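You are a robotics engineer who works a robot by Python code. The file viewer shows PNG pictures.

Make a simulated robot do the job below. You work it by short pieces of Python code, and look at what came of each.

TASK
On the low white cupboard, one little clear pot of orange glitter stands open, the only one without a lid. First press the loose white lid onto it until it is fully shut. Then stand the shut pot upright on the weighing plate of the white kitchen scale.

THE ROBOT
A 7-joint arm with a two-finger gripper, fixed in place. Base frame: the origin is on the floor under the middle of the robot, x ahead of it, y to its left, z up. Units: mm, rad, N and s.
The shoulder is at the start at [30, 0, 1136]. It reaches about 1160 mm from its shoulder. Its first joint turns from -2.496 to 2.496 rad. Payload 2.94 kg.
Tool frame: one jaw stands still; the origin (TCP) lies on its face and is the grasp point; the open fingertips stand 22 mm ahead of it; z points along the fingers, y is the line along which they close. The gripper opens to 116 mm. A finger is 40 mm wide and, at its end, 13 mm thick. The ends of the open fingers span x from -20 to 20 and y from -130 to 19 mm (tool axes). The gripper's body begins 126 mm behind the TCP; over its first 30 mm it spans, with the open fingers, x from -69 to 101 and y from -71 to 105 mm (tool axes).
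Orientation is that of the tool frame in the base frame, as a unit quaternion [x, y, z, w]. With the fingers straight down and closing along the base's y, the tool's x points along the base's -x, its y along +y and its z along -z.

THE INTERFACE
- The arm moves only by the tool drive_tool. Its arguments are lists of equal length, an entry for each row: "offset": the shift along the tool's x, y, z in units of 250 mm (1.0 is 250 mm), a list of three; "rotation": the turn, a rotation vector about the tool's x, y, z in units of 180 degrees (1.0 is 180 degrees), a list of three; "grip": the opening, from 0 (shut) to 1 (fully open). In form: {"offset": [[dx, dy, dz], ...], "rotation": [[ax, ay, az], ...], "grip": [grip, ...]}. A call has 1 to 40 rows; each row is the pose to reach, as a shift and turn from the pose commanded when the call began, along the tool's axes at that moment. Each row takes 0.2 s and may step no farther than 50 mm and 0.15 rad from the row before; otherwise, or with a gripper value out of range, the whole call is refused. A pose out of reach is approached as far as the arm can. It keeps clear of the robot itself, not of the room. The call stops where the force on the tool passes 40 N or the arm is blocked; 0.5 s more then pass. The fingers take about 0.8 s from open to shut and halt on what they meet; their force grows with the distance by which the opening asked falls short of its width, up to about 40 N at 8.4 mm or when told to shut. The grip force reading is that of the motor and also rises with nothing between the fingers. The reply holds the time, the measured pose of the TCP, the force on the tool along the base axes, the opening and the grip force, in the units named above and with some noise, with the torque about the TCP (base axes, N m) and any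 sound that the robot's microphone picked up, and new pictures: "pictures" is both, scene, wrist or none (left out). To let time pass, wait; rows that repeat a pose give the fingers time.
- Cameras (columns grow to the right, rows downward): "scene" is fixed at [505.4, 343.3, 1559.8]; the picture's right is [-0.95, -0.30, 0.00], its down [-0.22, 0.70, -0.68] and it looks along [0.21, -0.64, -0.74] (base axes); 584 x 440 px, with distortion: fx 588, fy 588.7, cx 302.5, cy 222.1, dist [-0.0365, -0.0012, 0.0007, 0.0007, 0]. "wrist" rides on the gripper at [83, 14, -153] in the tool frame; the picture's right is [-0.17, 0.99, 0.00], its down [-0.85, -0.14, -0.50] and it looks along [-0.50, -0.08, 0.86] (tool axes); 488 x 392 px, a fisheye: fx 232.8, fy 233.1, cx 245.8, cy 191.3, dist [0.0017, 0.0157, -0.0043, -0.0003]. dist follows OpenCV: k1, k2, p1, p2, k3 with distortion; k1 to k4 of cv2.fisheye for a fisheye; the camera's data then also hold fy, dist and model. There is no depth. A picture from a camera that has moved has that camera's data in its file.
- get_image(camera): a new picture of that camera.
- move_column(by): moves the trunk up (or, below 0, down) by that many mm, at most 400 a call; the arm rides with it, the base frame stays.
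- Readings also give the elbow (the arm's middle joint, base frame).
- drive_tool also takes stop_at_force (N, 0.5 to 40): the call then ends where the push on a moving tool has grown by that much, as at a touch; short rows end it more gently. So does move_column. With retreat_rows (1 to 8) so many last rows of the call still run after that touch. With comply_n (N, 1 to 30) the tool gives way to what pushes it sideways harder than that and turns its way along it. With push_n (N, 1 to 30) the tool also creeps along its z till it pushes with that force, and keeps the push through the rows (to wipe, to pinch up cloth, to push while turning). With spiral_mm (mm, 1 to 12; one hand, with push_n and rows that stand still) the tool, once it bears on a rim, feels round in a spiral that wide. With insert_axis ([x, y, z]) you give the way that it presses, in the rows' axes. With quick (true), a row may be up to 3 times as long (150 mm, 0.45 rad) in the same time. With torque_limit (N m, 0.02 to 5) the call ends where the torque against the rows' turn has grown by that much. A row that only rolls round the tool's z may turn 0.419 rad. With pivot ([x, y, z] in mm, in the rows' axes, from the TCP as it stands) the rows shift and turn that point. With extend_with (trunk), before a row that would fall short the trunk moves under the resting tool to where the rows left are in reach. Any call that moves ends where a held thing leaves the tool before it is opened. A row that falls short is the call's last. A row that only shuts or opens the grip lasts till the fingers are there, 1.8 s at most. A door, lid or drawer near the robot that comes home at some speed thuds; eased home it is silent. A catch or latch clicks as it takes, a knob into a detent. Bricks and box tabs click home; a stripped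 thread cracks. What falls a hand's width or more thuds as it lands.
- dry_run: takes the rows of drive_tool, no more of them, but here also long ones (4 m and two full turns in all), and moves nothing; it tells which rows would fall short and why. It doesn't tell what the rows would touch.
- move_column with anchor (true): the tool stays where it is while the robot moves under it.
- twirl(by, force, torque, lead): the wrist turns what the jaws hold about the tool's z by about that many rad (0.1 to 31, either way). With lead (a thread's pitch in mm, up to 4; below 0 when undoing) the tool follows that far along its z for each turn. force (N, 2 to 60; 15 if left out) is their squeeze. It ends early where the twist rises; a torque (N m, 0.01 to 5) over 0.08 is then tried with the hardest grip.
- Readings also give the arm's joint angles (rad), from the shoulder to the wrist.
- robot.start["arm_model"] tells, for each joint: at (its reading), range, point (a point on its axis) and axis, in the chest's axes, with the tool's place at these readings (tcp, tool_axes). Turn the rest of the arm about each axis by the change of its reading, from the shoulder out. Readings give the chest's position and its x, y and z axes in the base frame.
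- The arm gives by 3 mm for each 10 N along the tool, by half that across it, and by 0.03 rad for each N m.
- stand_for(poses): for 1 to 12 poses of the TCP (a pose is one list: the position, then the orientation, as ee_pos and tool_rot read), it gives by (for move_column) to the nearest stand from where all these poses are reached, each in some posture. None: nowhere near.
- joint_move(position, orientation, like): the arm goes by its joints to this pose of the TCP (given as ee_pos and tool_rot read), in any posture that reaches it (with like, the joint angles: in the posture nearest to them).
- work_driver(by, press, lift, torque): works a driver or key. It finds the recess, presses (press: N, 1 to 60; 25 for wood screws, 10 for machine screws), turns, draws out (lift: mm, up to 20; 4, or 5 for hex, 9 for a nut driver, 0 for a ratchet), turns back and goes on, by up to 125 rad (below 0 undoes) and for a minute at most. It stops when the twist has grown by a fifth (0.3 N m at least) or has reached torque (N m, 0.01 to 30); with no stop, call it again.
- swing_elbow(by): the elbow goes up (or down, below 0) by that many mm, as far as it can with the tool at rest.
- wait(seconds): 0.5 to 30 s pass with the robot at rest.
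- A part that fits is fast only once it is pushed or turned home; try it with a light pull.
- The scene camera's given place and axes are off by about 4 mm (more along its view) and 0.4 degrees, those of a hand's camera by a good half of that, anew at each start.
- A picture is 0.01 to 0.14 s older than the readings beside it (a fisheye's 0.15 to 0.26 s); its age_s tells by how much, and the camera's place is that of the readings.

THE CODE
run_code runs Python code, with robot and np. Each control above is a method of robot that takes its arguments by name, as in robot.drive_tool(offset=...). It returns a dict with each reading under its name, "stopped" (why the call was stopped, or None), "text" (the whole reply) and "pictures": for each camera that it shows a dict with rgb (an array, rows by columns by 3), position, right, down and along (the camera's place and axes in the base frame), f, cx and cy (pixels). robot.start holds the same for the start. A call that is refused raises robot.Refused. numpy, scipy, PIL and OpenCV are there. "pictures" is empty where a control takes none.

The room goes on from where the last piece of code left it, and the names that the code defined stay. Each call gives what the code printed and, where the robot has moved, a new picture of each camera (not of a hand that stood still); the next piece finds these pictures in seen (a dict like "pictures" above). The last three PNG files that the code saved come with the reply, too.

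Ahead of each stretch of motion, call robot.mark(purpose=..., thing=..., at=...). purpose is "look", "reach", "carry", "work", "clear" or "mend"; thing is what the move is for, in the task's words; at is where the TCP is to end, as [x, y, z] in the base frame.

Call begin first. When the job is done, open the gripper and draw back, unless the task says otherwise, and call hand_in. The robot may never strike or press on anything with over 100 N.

Request:
begin()

```text
The code runs in /workdir/runs/start0.
time: 0.0
ee_pos: [412.5, -419.0, 1017.7]
tool_rot: [0.0, 1.0, 0.001, -0.001]
wrist_force: [-0.2, 0.2, -0.8]
wrist_torque: [0.0, 0.0, 0.0]
grip_width: 115.8
grasp_force: 0.1
joint angles: [0.646, 0.279, 0.178, 0.34, -0.295, 0.309, -0.737]
elbow: [291.9, -307.6, 1483.5]
trunk travel left (down, up): [-314.0, 176.0]
chest position: [2.2, -1.2, 1219.0]
chest axes: [[1.0, 0.0, -0.0015], [0.0, 1.0, 0.0017], [0.0015, -0.0017, 1.0]]
at 0 s; pictures: scene, wrist
```

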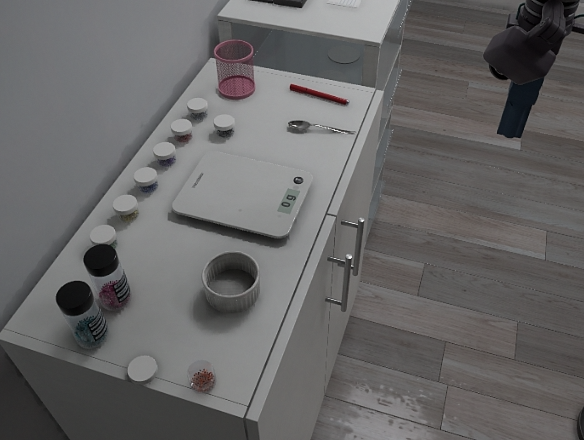

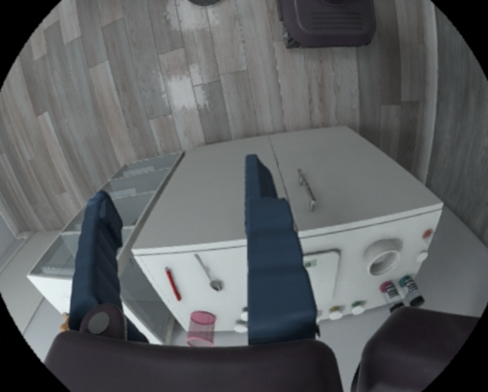

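```python
import numpy as np, cv2
from PIL import Image
s=robot.start
for k,v in s.items():
    if k!='pictures': print(k,v)
for c,p in s['pictures'].items():
    print(c,{k:v for k,v in p.items() if k!='rgb'})
def up(img,box,f,name):
    x0,y0,x1,y1=box
    im=Image.fromarray(img[y0:y1,x0:x1]).resize(((x1-x0)*f,(y1-y0)*f),Image.BICUBIC); im.save(name)
sc=s['pictures']['scene']['rgb']; wr=s['pictures']['wrist']['rgb']
up(sc,(0,0,420,440),3,'a.png')
up(sc,(110,330,250,420),8,'b.png')
up(wr,(280,180,488,350),6,'c.png')
```

```text
stopped None
text time: 0.0
ee_pos: [412.5, -419.0, 1017.7]
tool_rot: [0.0, 1.0, 0.001, -0.001]
wrist_force: [-0.2, 0.2, -0.8]
wrist_torque: [0.0, 0.0, 0.0]
grip_width: 115.8
grasp_force: 0.1
joint angles: [0.646, 0.279, 0.178, 0.34, -0.295, 0.309, -0.737]
elbow: [291.9, -307.6, 1483.5]
trunk travel left (down, up): [-314.0, 176.0]
chest position: [2.2, -1.2, 1219.0]
chest axes: [[1.0, 0.0, -0.0015], [0.0, 1.0, 0.0017], [0.0015, -0.0017, 1.0]]
time 0.0
ee_pos [412.5, -419.0, 1017.7]
tool_rot [0.0, 1.0, 0.001, -0.001]
wrist_force [-0.2, 0.2, -0.8]
wrist_torque [0.0, 0.0, 0.0]
grip_width 115.8
grasp_force 0.1
joint angles [0.646, 0.279, 0.178, 0.34, -0.295, 0.309, -0.737]
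elbow [291.9, -307.6, 1483.5]
trunk travel left (down, up) [-314.0, 176.0]
chest position [2.2, -1.2, 1219.0]
chest axes [[1.0, 0.0, -0.0015], [0.0, 1.0, 0.0017], [0.0015, -0.0017, 1.0]]
arm_model {'at': [0.6463, 0.27943, 0.17767, 0.34086, -0.29496, 0.30945, -0.73583], 'range': [[-2.46091, 2.46091], [-0.41888, 0.64577], [-0.62832, 0.62832], [-0.29671, 0.64577], [-2.86234, 2.86234], [-0.68068, 0.68068], [-3.00197, 3.00197]], 'point': [[28.3, 2.0, -84.0], [71.9, -30.8, 124.5], [144.8, -100.8, 215.2], [287.5, -304.8, 262.1], [328.1, -341.5, 221.4], [409.2, -415.1, 64.7], [409.3, -415.3, 4.7]], 'axis': [[0.0015, -0.0017, -1.0], [1.8069, 2.3948, -0.0015], [1.0696, -0.808, -1.4843], [3.0836, 2.3715, 0.9312], [0.5946, -0.5389, -0.5966], [2.0139, 2.2236, -0.0013], [0.0019, -0.0023, -1.0]], 'slides': [False, False, False, False, False, False, False], 'tcp': [409.7, -415.7, -198.3], 'tool_axes': [[-1.0, 0.0, -0.0019], [0.0001, 1.0, -0.0023], [0.0019, -0.0023, -1.0]]}
scene {'position': array([ 505.4,  343.3, 1559.8]), 'right': array([-0.9525, -0.3046,  0.    ]), 'down': array([-0.2242,  0.7011, -0.6769]), 'along': array([ 0.2062, -0.6448, -0.736 ]), 'f': 588.0, 'cx': 302.5, 'cy': 222.1, 'fy': 588.7, 'dist': array([-0.0365, -0.0012,  0.0007,  0.0007,  0.    ]), 'model': 'radial', 'age_s': 0.022}
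wrist {'position': array([ 330.4, -405.2, 1171.5]), 'right': array([1.653e-01, 9.863e-01, 7.000e-04]), 'down': array([ 0.8526, -0.1433,  0.5025]), 'along': array([ 0.4957, -0.0826, -0.8646]), 'f': 232.8, 'cx': 245.8, 'cy': 191.3, 'fy': 233.1, 'dist': array([ 0.0017,  0.0157, -0.0043, -0.0003]), 'model': 'fisheye', 'age_s': 0.233}
at 0 s; pictures: a.png, b.png, c.png
```

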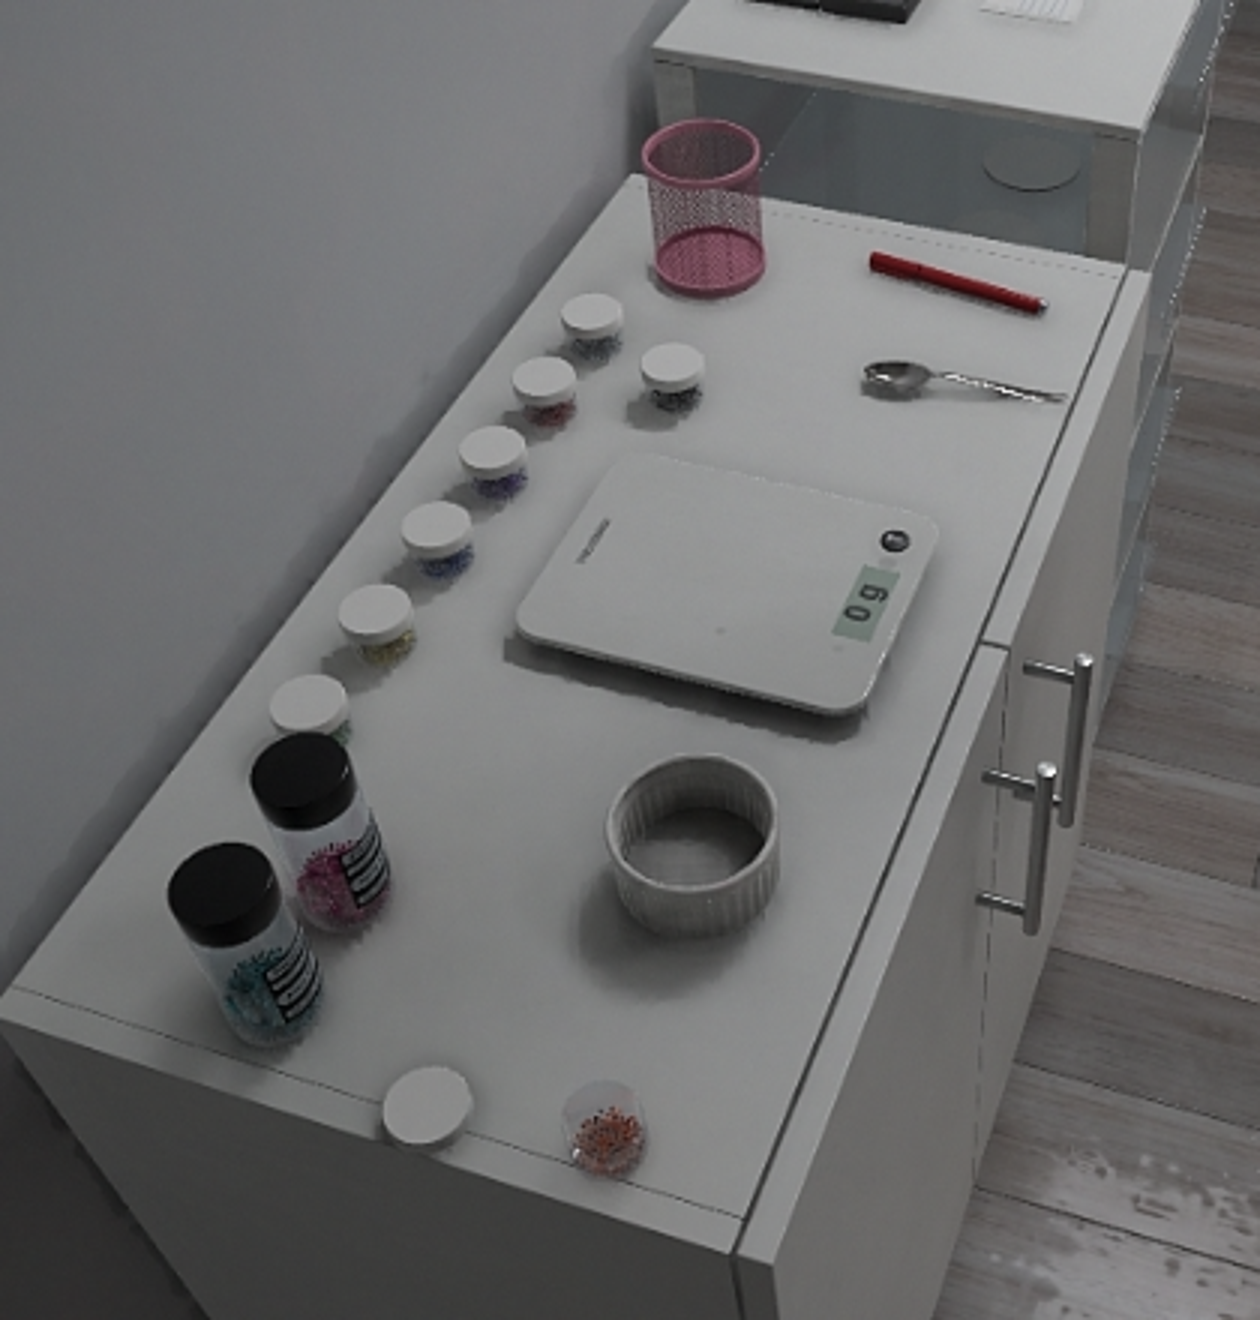

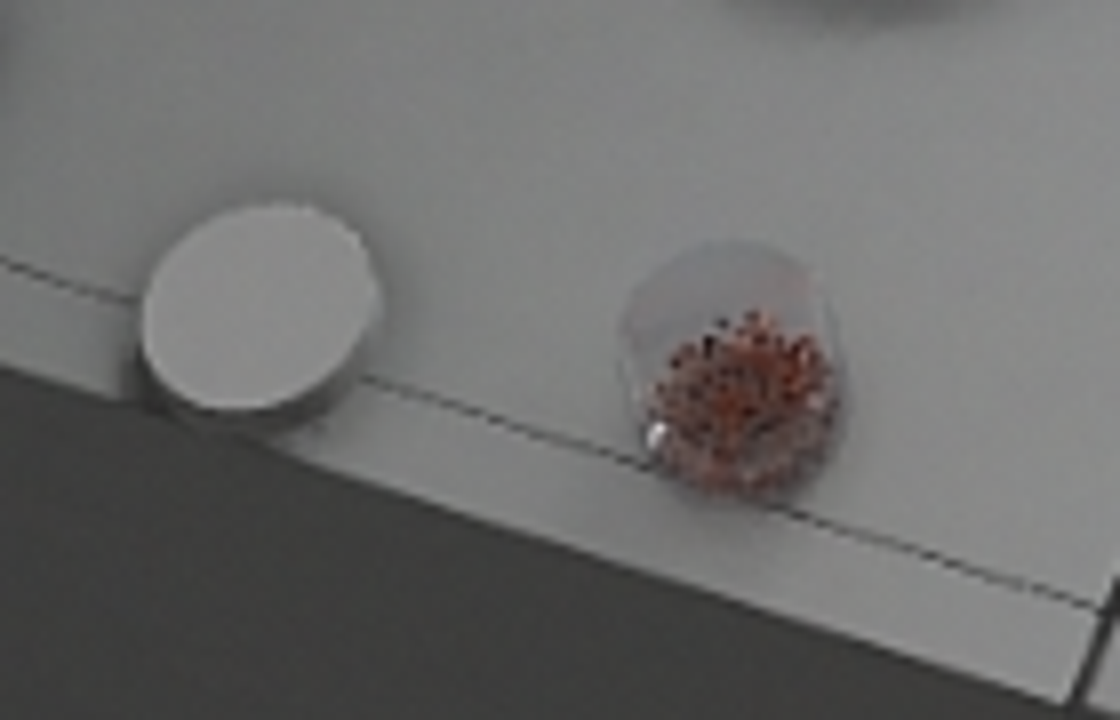

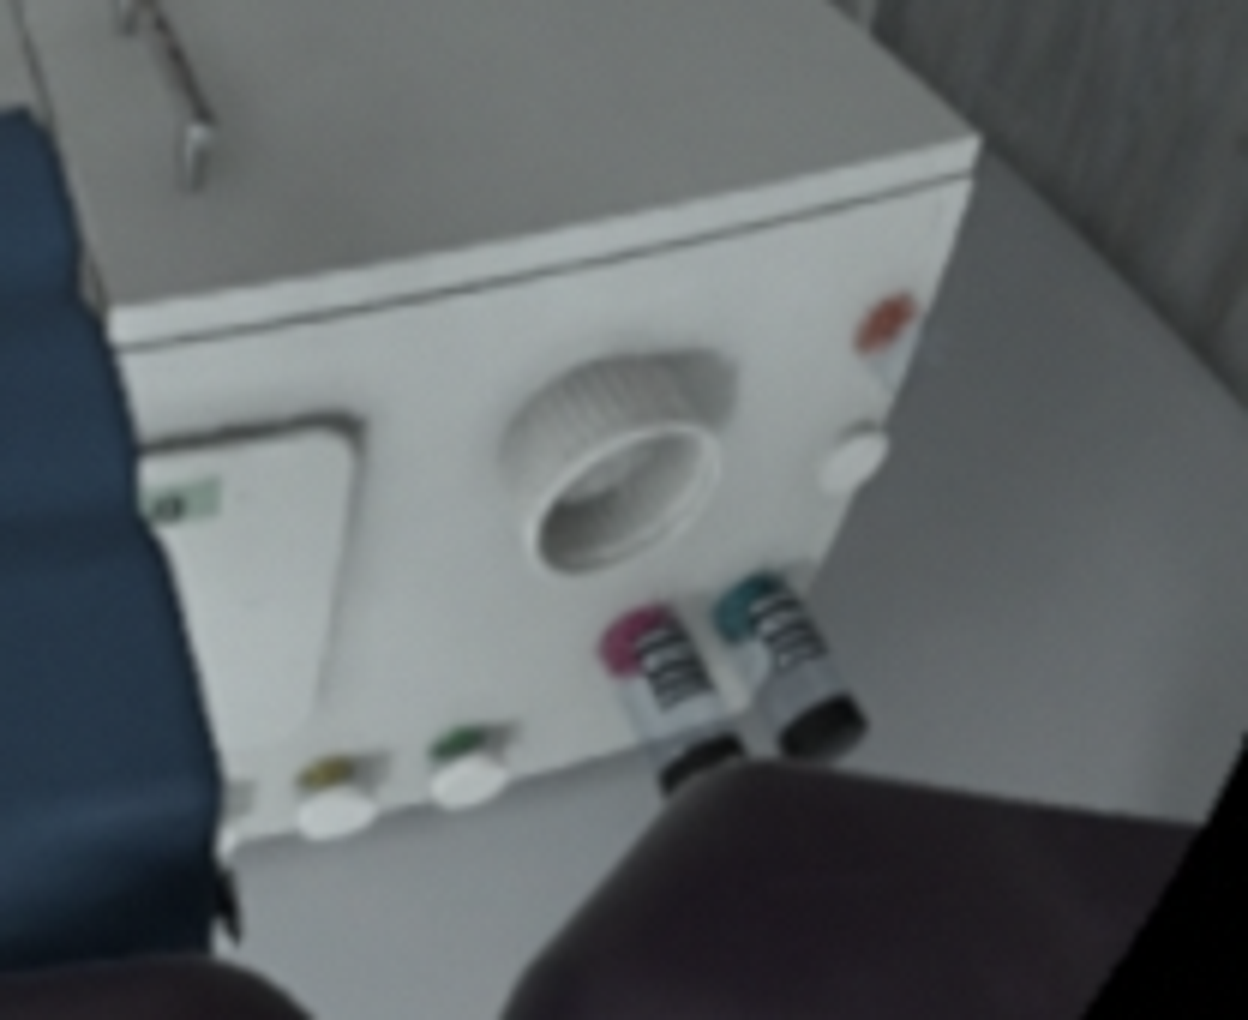

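```python
from scipy.spatial.transform import Rotation as Rot
from scipy.optimize import least_squares
def KD(p):
    return np.array([[p['f'],0,p['cx']],[0,p['fy'],p['cy']],[0,0,1.]]), np.array(p['dist'],float)
def RC(p):
    R=np.stack([p['right'],p['down'],p['along']],1).astype(float)
    u,_,vt=np.linalg.svd(R); return u@vt
def ray(p,uv):
    K,D=KD(p); a=np.array(uv,float).reshape(-1,1,2)
    n=(cv2.fisheye.undistortPoints(a,K,D) if p['model']=='fisheye' else cv2.undistortPoints(a,K,D)).reshape(-1,2)
    d=np.c_[n,np.ones(len(n))]@RC(p).T
    d/=np.linalg.norm(d,axis=1)[:,None]
    return d if np.ndim(uv)>1 else d[0]
def proj(p,X):
    K,D=KD(p); X=np.array(X,float); Xc=(X.reshape(-1,3)-p['position'])@RC(p)
    if p['model']=='fisheye':
        r=np.hypot(Xc[:,0],Xc[:,1])+1e-12; th=np.arctan2(r,Xc[:,2])
        td=th*(1+D[0]*th**2+D[1]*th**4+D[2]*th**6+D[3]*th**8)
        uv=np.c_[K[0,0]*td*Xc[:,0]/r+K[0,2],K[1,1]*td*Xc[:,1]/r+K[1,2]]
    else:
        uv=cv2.projectPoints(Xc.reshape(-1,1,3),np.zeros(3),np.zeros(3),K,D)[0].reshape(-1,2)
    return uv if X.ndim>1 else uv[0]
def onz(p,uv,z):
    d=ray(p,uv); 
    t=(z-p['position'][2])/d[...,2]
    return p['position']+d*np.asarray(t)[...,None]
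def tri(obs):
    A=np.zeros((3,3));b=np.zeros(3)
    for p,uv in obs:
        d=ray(p,uv);M=np.eye(3)-np.outer(d,d);A+=M;b+=M@p['position']
    X=np.linalg.solve(A,b)
    return X,[np.round(proj(p,X)-uv,2) for p,uv in obs]
def avg(cam,n=8):
    ps=[robot.get_image(camera=cam)['pictures'][cam] for _ in range(n)]
    p=dict(ps[-1]); p['f32']=np.mean([q['rgb'].astype(np.float32) for q in ps],0); p['rgb']=np.clip(p['f32']+.5,0,255).astype(np.uint8)
    for k in ['position','right','down','along']: p[k]=np.mean([q[k] for q in ps],0)
    return p
S0=avg('scene');W0=avg('wrist')
def c(u,v,x0,y0,f): return [x0+(u+.5)/f-.5,y0+(v+.5)/f-.5]
pairs={'lid':(c(258,306,110,330,8),c(853,463,280,180,6)),
'glit':(c(742,400,110,330,8),c(885,323,280,180,6)),
'corner':(c(775,1262,0,0,3),c(980,138,280,180,6)),
'ramek':(c(692,822,0,0,3),c(622,497,280,180,6)),
'ylid':(c(375,609,0,0,3),c(336,815,280,180,6)),
'glid':(c(309,700,0,0,3),c(468,785,280,180,6)),
'doorgap':(c(1007,648,0,0,3),c(108,312,280,180,6)),
'teal':(c(222,882,0,0,3),c(824,735,280,180,6)),
}
for k,(a,b) in pairs.items(): print(k,tri([(S0,a),(W0,b)]))
up(np.clip((S0['f32']-60)*2.3,0,255).astype(np.uint8),(110,330,250,420),8,'b.png')
print(robot.get_image(camera='scene')['text'])
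```

```text
lid (array([841.92647649,  26.44556523, 812.50577561]), [array([1.64, 2.45]), array([-0.41,  1.37])])
glit (array([753.58622358,  14.94634498, 807.6402292 ]), [array([2.37, 3.02]), array([-0.56,  1.91])])
corner (array([660.97075281,  43.33980676, 802.53414916]), [array([2.05, 2.11]), array([-0.42,  1.47])])
ramek (array([ 773.79415222, -143.15278103,  845.2673513 ]), [array([1.63, 2.66]), array([-0.59,  1.86])])
ylid (array([1013.33155497, -238.31864426,  833.35718239]), [array([0.82, 2.2 ]), array([-0.45,  1.19])])
glid (array([1012.65678639, -164.51743649,  833.9254604 ]), [array([0.94, 2.27]), array([-0.42,  1.19])])
doorgap (array([ 663.85408327, -350.54636307,  800.00702199]), [array([1.35, 2.12]), array([-0.65,  1.98])])
teal (array([941.22204385,  -3.95731729, 903.23953638]), [array([2.17, 4.3 ]), array([-0.66,  2.13])])
taken
at 0 s; pictures: b.png
```

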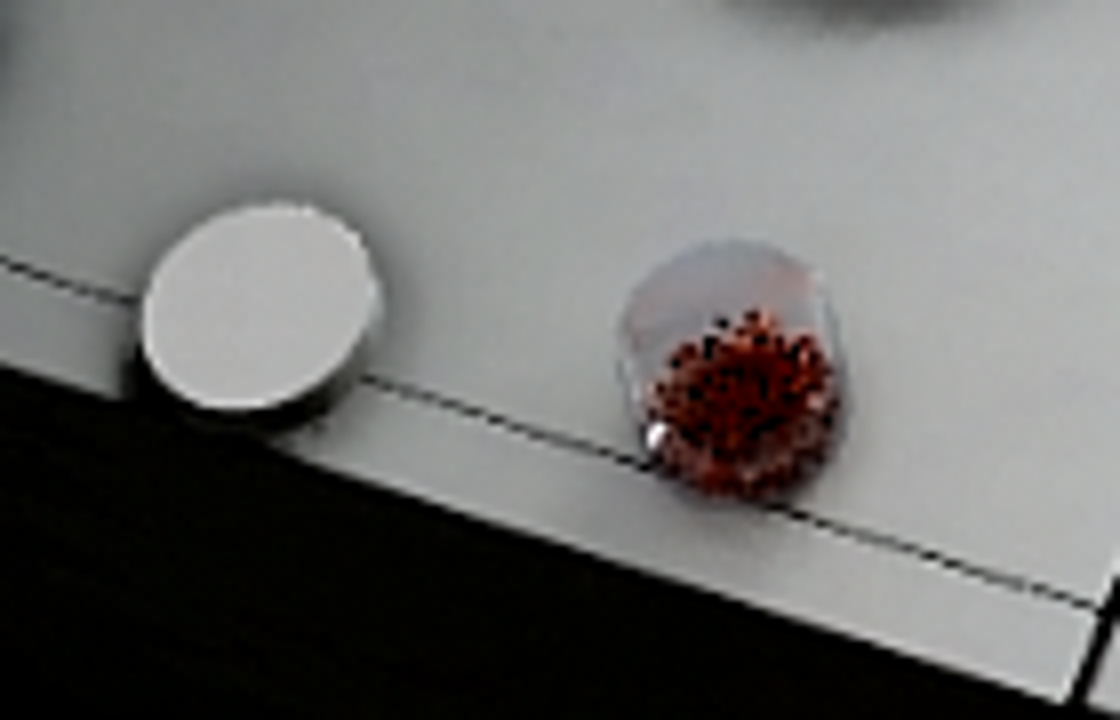

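```python
def gam(a,g=0.6): return (255*(np.clip(a,0,255)/255.)**g).astype(np.uint8)
up(gam(S0['f32']),(464,0,584,150),7,'a.png')
im=cv2.resize(gam(W0['f32']),None,fx=3,fy=3,interpolation=cv2.INTER_CUBIC)
def T(r): return np.array(r['ee_pos'],float),Rot.from_quat(r['tool_rot']).as_matrix()
P0,R0=T(s)
def dot(im,uv,f,col,o=(0,0),r=3): cv2.circle(im,(int(round((uv[0]-o[0]+.5)*f-.5)),int(round((uv[1]-o[1]+.5)*f-.5))),r,col,-1)
for q in [(0,0,0),(20,0,22),(-20,0,22),(20,13,22),(-20,13,22),(20,-116,22),(-20,-116,22),(20,-130,22),(-20,-130,22),(0,-116,0)]:
    dot(im,proj(W0,P0+R0@np.array(q)),3,(255,0,0) if q[2] else (0,255,0))
Image.fromarray(im).save('b.png')
```

```text
at 0 s; pictures: a.png, b.png
```

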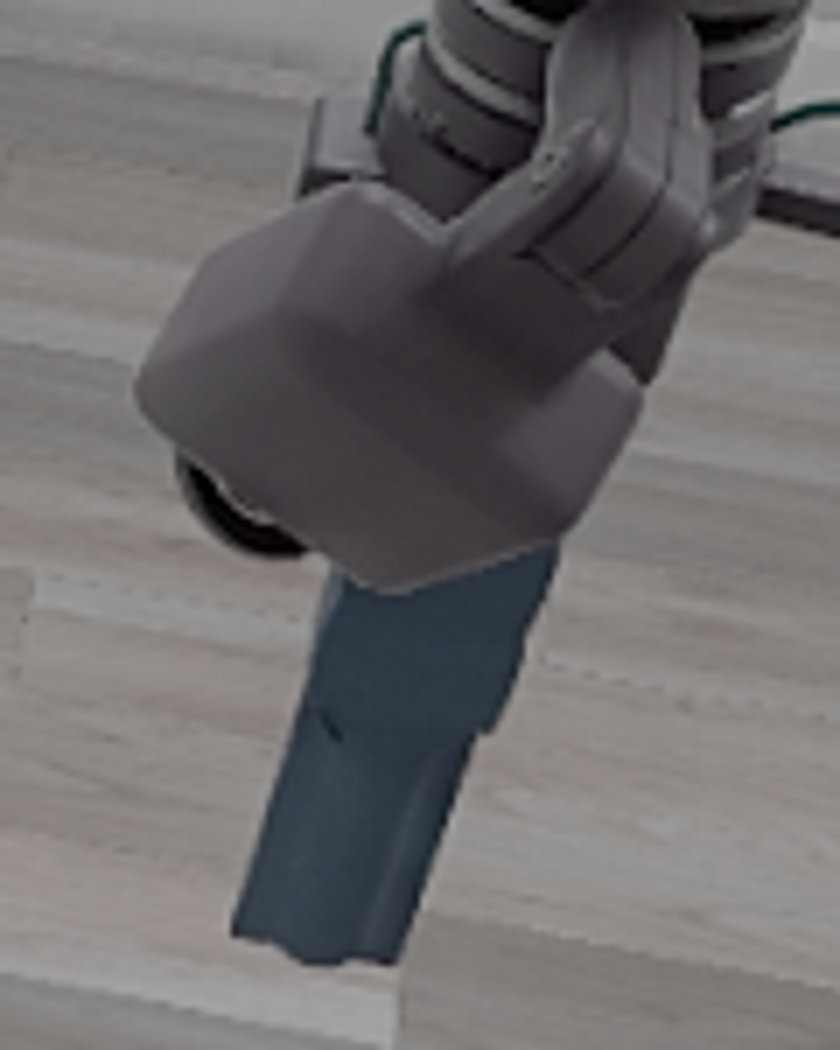

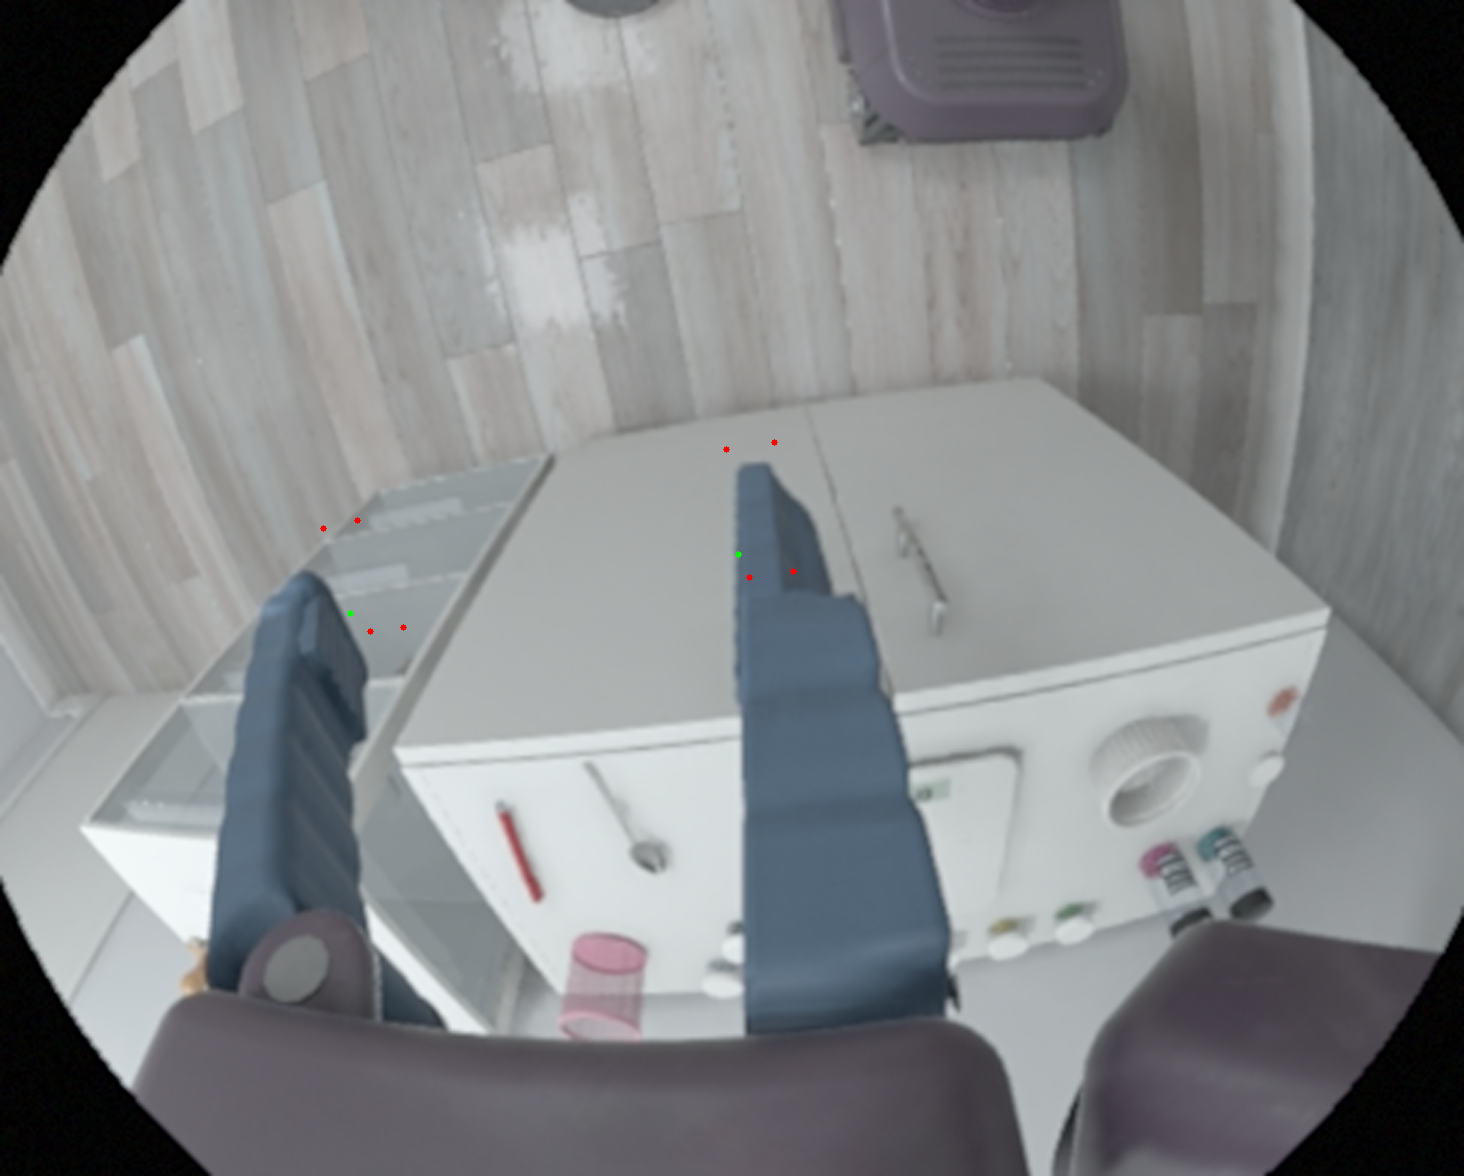

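```python
from scipy.ndimage import map_coordinates, gaussian_filter
def circ(cx,cy,z,r,a): return np.c_[cx+r*np.cos(a),cy+r*np.sin(a),np.full(len(a),z)]
def edge_pts(p,cx,cy,z,r,a,w=3.0,sign=-1,img=None,sm=0.5):
    g=gaussian_filter(p['f32'].mean(2) if img is None else img,sm); out=[];st=[]
    rs=np.linspace(r-w,r+w,61)
    for t in a:
        X=np.c_[cx+rs*np.cos(t),cy+rs*np.sin(t),np.full(len(rs),z)]
        uv=proj(p,X); v=map_coordinates(g,[uv[:,1],uv[:,0]],order=3)
        d=np.gradient(v)*sign if sign else abs(np.gradient(v)); i=np.argmax(d); out.append(uv[i]);st.append(d[i] if 0<i<60 else 0)
    return np.array(out),np.array(st)
def fitc(X):
    f=lambda q:np.hypot(X[:,0]-q[0],X[:,1]-q[1])-q[2]
    r=least_squares(f,[X[:,0].mean(),X[:,1].mean(),20],loss='soft_l1',f_scale=.3);return r.x,np.std(r.fun)
A=np.linspace(0,2*np.pi,72,endpoint=False)
for k,z in [('lid',811),('ylid',833),('glid',833)]:
    X=onz(S0,pairs[k][0],z)
    uv,st=edge_pts(S0,X[0],X[1],z,20.5,A)
    print(k,fitc(onz(S0,uv[st>0],z)))
last=s
Rd=np.diag([-1.,1,-1])
def rows(pts,grip,R=Rd,step=42,g0=None,nmin=2,hold=0,frm=None):
    P,Rc=T(last) if frm is None else frm
    pts=np.array([P]+[np.array(q,float) for q in pts])
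    tt=np.linspace(0,1,400)
    from math import comb
    n=len(pts)-1
    B=sum(comb(n,i)*(tt**i*(1-tt)**(n-i))[:,None]*pts[i] for i in range(n+1))
    L=np.r_[0,np.cumsum(np.linalg.norm(np.diff(B,axis=0),axis=1))]
    rv=Rot.from_matrix(Rc.T@R).as_rotvec() if R is not None else np.zeros(3)
    N=int(max(nmin,np.ceil(1.5*L[-1]/step),np.ceil(1.5*np.linalg.norm(rv)/.13)))
    u=np.arange(1,N+1)/N; u=3*u**2-2*u**3
    u=np.r_[u,np.ones(hold)]
    X=np.stack([np.interp(u*L[-1],L,B[:,i]) for i in range(3)],1)
    g=np.full(len(u),grip) if g0 is None else g0+(grip-g0)*u
    return dict(offset=((X-P)@Rc/250).tolist(),rotation=(u[:,None]*rv/np.pi).tolist(),grip=[float(x) for x in g])
r1=rows([(800,30,1000),(838,52,915)],62/116,g0=1.0)
print(len(r1['grip']),robot.dry_run(**r1)['text'])
print(robot.stand_for(poses=[[842,47,822,0,1,0,0],[754,35,850,0,1,0,0],[830,-330,870,0,1,0,0]])['text'])
for uv in [(514,630),(622,447),(945,512),(862,718)]: print(onz(S0,c(*uv,0,0,3),818))
```

```text
lid (array([846.95393572,  22.91582012,  20.32949919]), np.float64(0.416373617910239))
ylid (array([1018.55293005, -243.43504835,   20.40063472]), np.float64(0.5080157264550104))
glid (array([1018.13563868, -168.05532286,   20.46831931]), np.float64(0.5935710687197018))
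24 would fall short: row 18, 19, 20, 21, 22, 23, 24 (row 18: the arm can't take that pose from this posture; short by 18.0 mm and 0.0 rad; no clear posture reaches the last pose from here; it does with the tool turned by [0.0, -0.262, 0.0] rad about the base axes; with extend_with the robot looks for a place from which the rows are in reach)
by: None
[ 941.68857175 -264.5345135   818.        ]
[ 948.65102594 -434.27824082  818.        ]
[ 731.51125635 -438.26225171  818.        ]
[ 726.19500137 -262.15360791  818.        ]
at 0 s; pictures: scene, wrist
```

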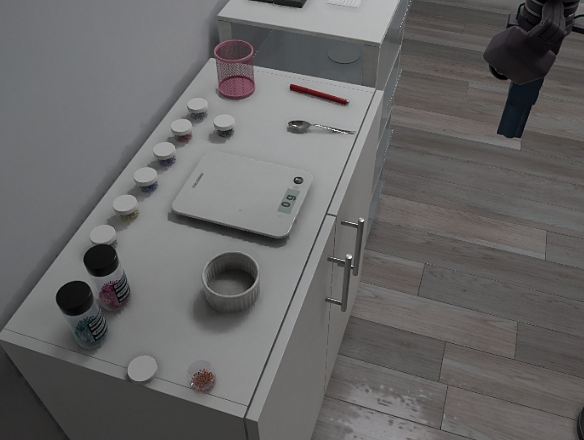

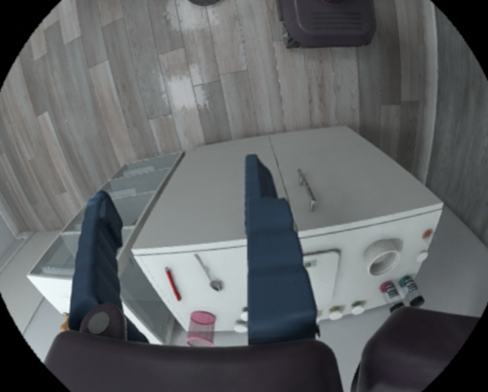

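```python
def Rt(tilt,yaw=0): return Rot.from_euler('z',yaw,degrees=True).as_matrix()@Rot.from_euler('y',-tilt,degrees=True).as_matrix()@Rd
def pose(P,R): return [float(x) for x in list(P)+list(Rot.from_matrix(R).as_quat())]
print(Rt(15))
for name,P,yaw in [('lid',(842,47,825),0),('pot',(756,35,850),0),('scale',(830,-325,845),-22),('scale2',(810,-300,845),-22)]:
    for t in [0,5,10,15,20,25,30,35,45]:
        print(name,t,robot.stand_for(poses=[pose(P,Rt(t,yaw))])['text'])
```

```text
[[-0.96592583  0.          0.25881905]
 [ 0.          1.          0.        ]
 [-0.25881905  0.         -0.96592583]]
lid 0 by: None
lid 5 by: None
lid 10 by: None
lid 15 by: None
lid 20 by: 0.0
lid 25 by: 0.0
lid 30 by: 0.0
lid 35 by: 0.0
lid 45 by: 0.0
pot 0 by: -100.0
pot 5 by: 0.0
pot 10 by: 0.0
pot 15 by: 0.0
pot 20 by: 0.0
pot 25 by: 0.0
pot 30 by: 0.0
pot 35 by: 0.0
pot 45 by: 0.0
scale 0 by: None
scale 5 by: None
scale 10 by: None
scale 15 by: None
scale 20 by: None
scale 25 by: None
scale 30 by: 0.0
scale 35 by: 0.0
scale 45 by: 0.0
scale2 0 by: None
scale2 5 by: None
scale2 10 by: None
scale2 15 by: None
scale2 20 by: -100.0
scale2 25 by: 0.0
scale2 30 by: 0.0
scale2 35 by: 0.0
scale2 45 by: 0.0
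at 0 s; pictures: scene, wrist
```

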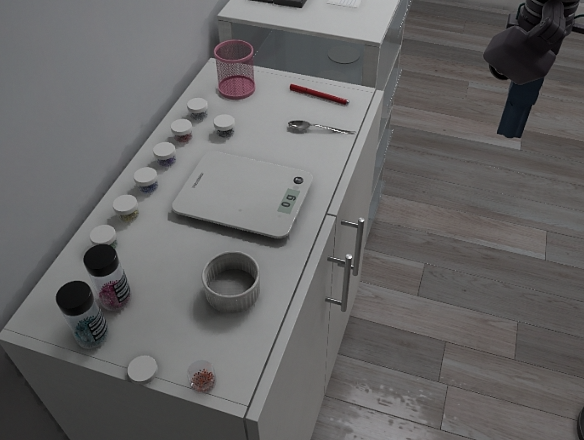

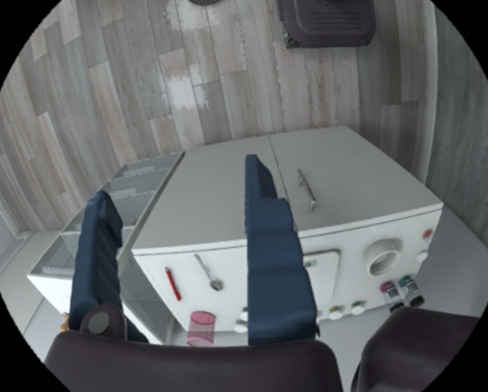

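```python
def toolcam(p,P,R):
    q=dict(p); q['position']=(p['position']-P)@R
    for k in ['right','down','along']: q[k]=p[k]@R
    return q
Wt=toolcam(W0,P0,R0); print(Wt['position'])
def onx(p,uv,x,ax=0):
    d=ray(p,uv); return p['position']+d*(x-p['position'][ax])/d[ax]
for n,uv in [('pivot',(296,967)),('mtip',(305,572)),('mpad1',(318,590)),('mpad2',(303,655)),('ftip',(740,466)),('ftip2',(770,464))]:
    print(n,[np.round(onx(Wt,c(*uv,0,0,3),x),1) for x in (10,15,20,25)])
for n,uv in [('mpad3',(366,675)),('mpad4',(363,742))]:
    print(n,[np.round(onx(Wt,c(*uv,0,0,3),x),1) for x in (-10,-15,-20,-25)])
up(gam(W0['f32']*2,.8),(50,170,170,350),7,'a.png')
up(gam(W0['f32']*2,.8),(220,140,340,350),6,'b.png')
im=cv2.resize(gam(S0['f32'])[70:150,480:560],None,fx=12,fy=12,interpolation=cv2.INTER_CUBIC)
for q in [(0,0,0),(20,0,22),(-20,0,22),(20,13,22),(-20,13,22),(20,-116,22),(-20,-116,22),(20,-130,22),(-20,-130,22),(0,-116,0)]:
    dot(im,proj(S0,P0+R0@np.array(q)),12,(255,0,0) if q[2] else (0,255,0),(480,70))
Image.fromarray(im).save('c.png')
```

```text
[  82.40740759   14.10740759 -153.60758518]
pivot [array([  10. ,  -60.1, -117.7]), array([  15. ,  -54.9, -120.2]), array([  20. ,  -49.8, -122.7]), array([  25. ,  -44.7, -125.2])]
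mtip [array([  10. , -137.4,   13.2]), array([  15. , -127. ,    1.7]), array([  20. , -116.5,   -9.9]), array([  25. , -106. ,  -21.4])]
mpad1 [array([  10. , -122.3,   -1.6]), array([  15. , -112.9,  -12.1]), array([  20. , -103.5,  -22.6]), array([ 25. , -94.1, -33.1])]
mpad2 [array([  10. , -105.8,  -36.2]), array([ 15. , -97.5, -44.3]), array([ 20. , -89.3, -52.4]), array([ 25. , -81. , -60.6])]
ftip [array([10. ,  2.2, 33.8]), array([15. ,  3.1, 20.9]), array([20. ,  3.9,  8. ]), array([25. ,  4.7, -5. ])]
ftip2 [array([10. , 10.9, 31.8]), array([15. , 11.1, 19. ]), array([20. , 11.3,  6.2]), array([25. , 11.5, -6.6])]
mpad3 [array([ -10. , -105.5,  -18.5]), array([ -15. , -112. ,  -11.1]), array([ -20. , -118.4,   -3.8]), array([ -25. , -124.9,    3.5])]
mpad4 [array([-10. , -92.3, -46.5]), array([-15. , -98.1, -40.7]), array([ -20. , -103.8,  -34.9]), array([ -25. , -109.6,  -29.2])]
at 0 s; pictures: a.png, b.png, c.png
```

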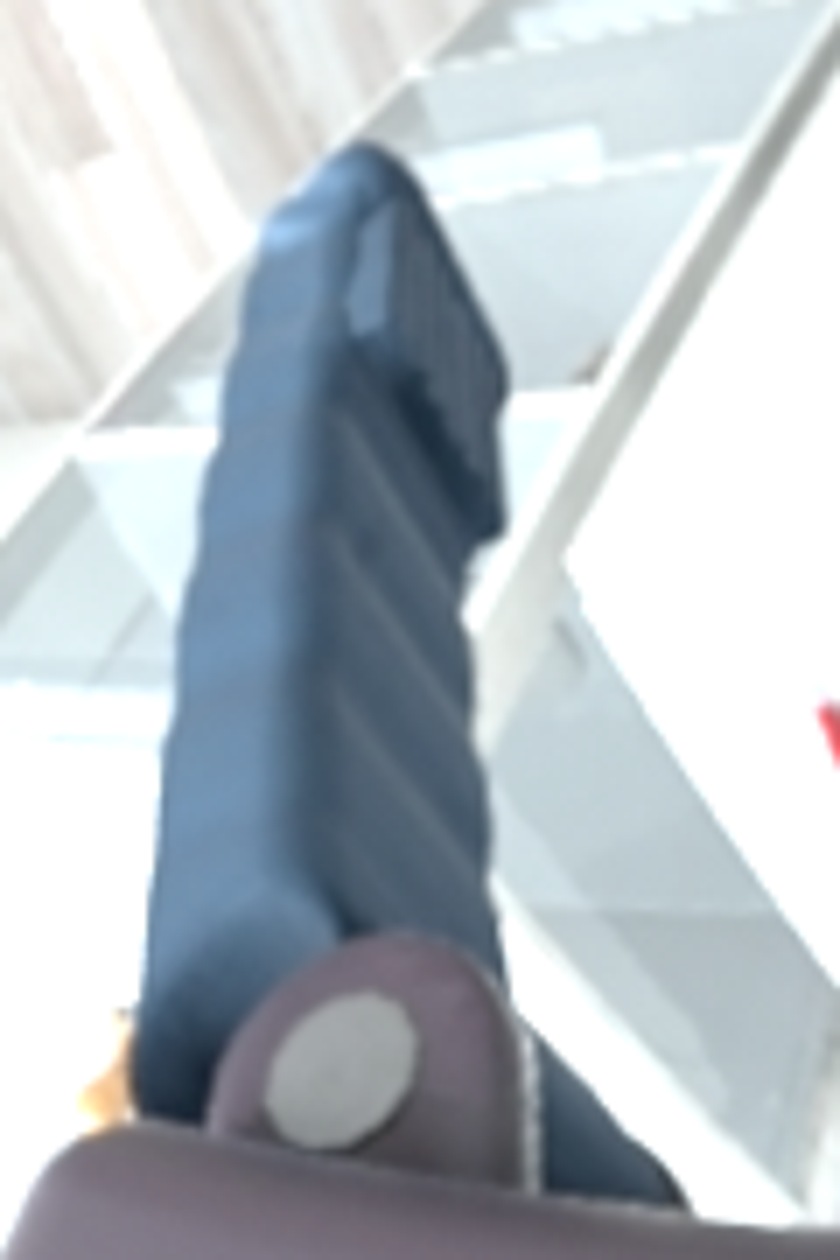

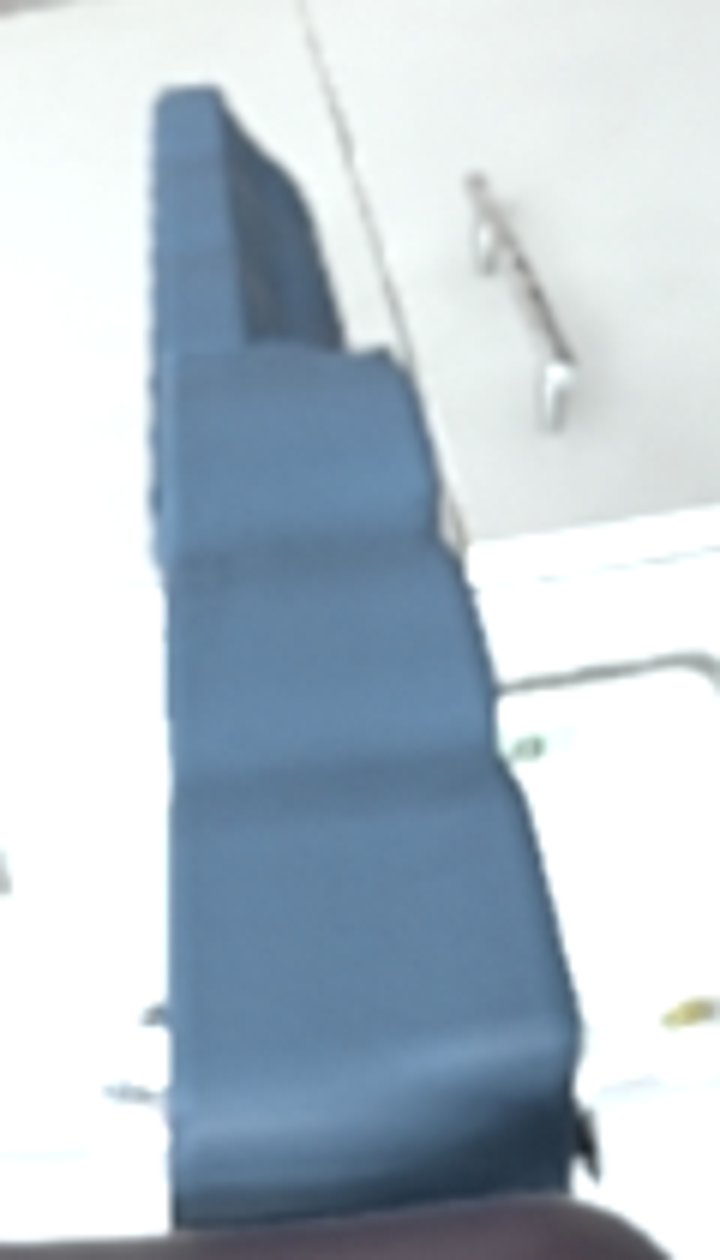

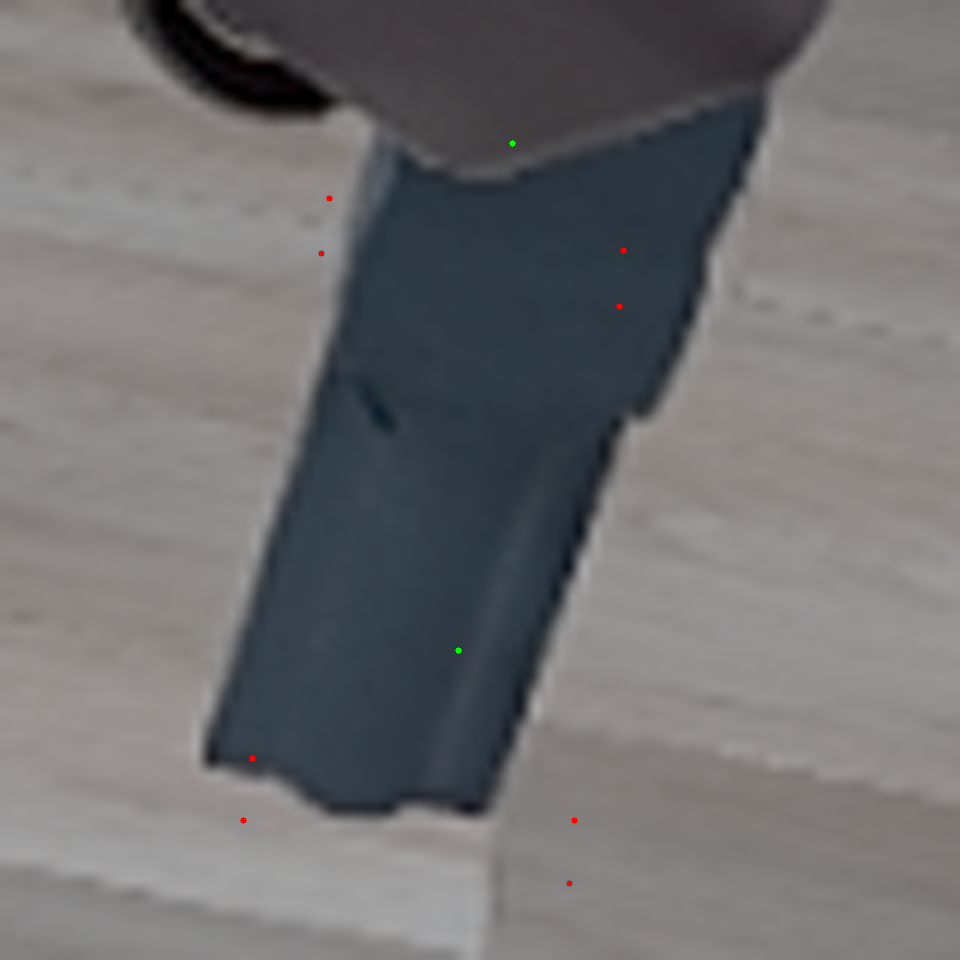

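```python
def tcp_for(C,R,g=np.array([6,-20.4,17.])): return np.array(C,float)-R@g
for name,C in [('lid',(845,25,808)),('lidup',(835,25,860)),('scale',(832,-346,848)),('scale2',(820,-335,848)),('scale3',(810,-325,848)),('scale4',(800,-315,848))]:
    yaw=np.degrees(np.arctan2(C[1]+20,C[0]-30))
    out=[]
    for t in range(14,34,2):
        R=Rt(t,yaw); out.append((t,robot.stand_for(poses=[pose(tcp_for(C,R),R)])['by']))
    print(name,round(yaw),out)
```

```text
lid 3 [(14, None), (16, -100.0), (18, -100.0), (20, 0.0), (22, 0.0), (24, 0.0), (26, 0.0), (28, 0.0), (30, 0.0), (32, 0.0)]
lidup 3 [(14, -100.0), (16, 0.0), (18, 0.0), (20, 0.0), (22, 0.0), (24, 0.0), (26, 0.0), (28, 0.0), (30, 0.0), (32, 0.0)]
scale -22 [(14, None), (16, None), (18, None), (20, None), (22, None), (24, None), (26, None), (28, -100.0), (30, 0.0), (32, 0.0)]
scale2 -22 [(14, None), (16, None), (18, None), (20, None), (22, None), (24, -100.0), (26, 0.0), (28, 0.0), (30, 0.0), (32, 0.0)]
scale3 -21 [(14, None), (16, None), (18, None), (20, None), (22, -100.0), (24, 0.0), (26, 0.0), (28, 0.0), (30, 0.0), (32, 0.0)]
scale4 -21 [(14, None), (16, None), (18, None), (20, -100.0), (22, 0.0), (24, 0.0), (26, 0.0), (28, 0.0), (30, 0.0), (32, 0.0)]
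at 0 s; pictures: scene, wrist
```

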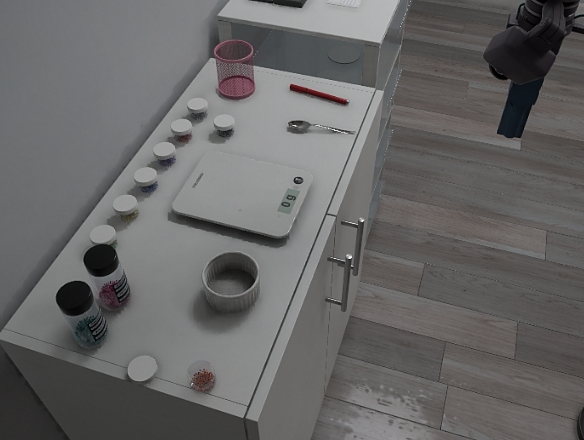

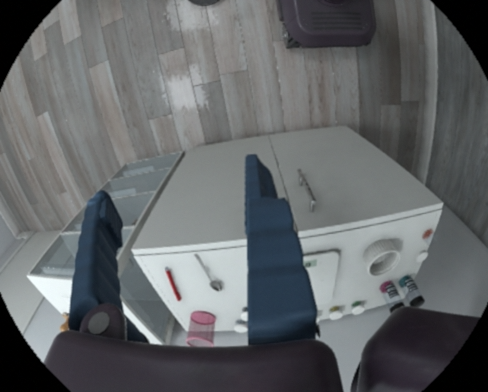

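```python
RG=Rt(23,0)
r1=rows([(700,-40,985),(800,46,900)],54/116,R=RG,g0=1.0,step=48)
d=robot.dry_run(**r1);print(len(r1['grip']),d['text'])
if 'would fall short' not in d['text'] or 'no row' in d['text']:
    robot.mark(purpose='reach',thing='loose white lid',at=[840,48,827])
    last=robot.drive_tool(**r1);print(last['text'])
    W1=avg('wrist');S1=avg('scene');L1=last
    up(gam(W1['f32'],.8),(0,0,488,392),3,'a.png')
    up(gam(S1['f32'],.7),(60,200,360,440),4,'b.png')
```

```text
20 every row is in reach
time: 5.2
ee_pos: [798.3, 45.5, 902.4]
tool_rot: [0.0, 0.98, -0.001, 0.198]
wrist_force: [0.7, 0.3, 0.5]
wrist_torque: [-0.04, 0.0, 0.02]
grip_width: 55.1
grasp_force: 0.1
joint angles: [0.033, 0.447, -0.082, 0.215, -0.033, 0.18, 0.161]
elbow: [504.2, 29.6, 1332.4]
joints allow a turn about the tool's z of: [3.142, -3.316]
trunk travel left (down, up): [-314.0, 176.0]
chest position: [2.9, 0.2, 1219.4]
chest axes: [[1.0, 0.0, -0.0025], [0.0, 1.0, -0.0002], [0.0025, 0.0002, 1.0]]
at 5 s; pictures: scene, wrist, a.png, b.png
```

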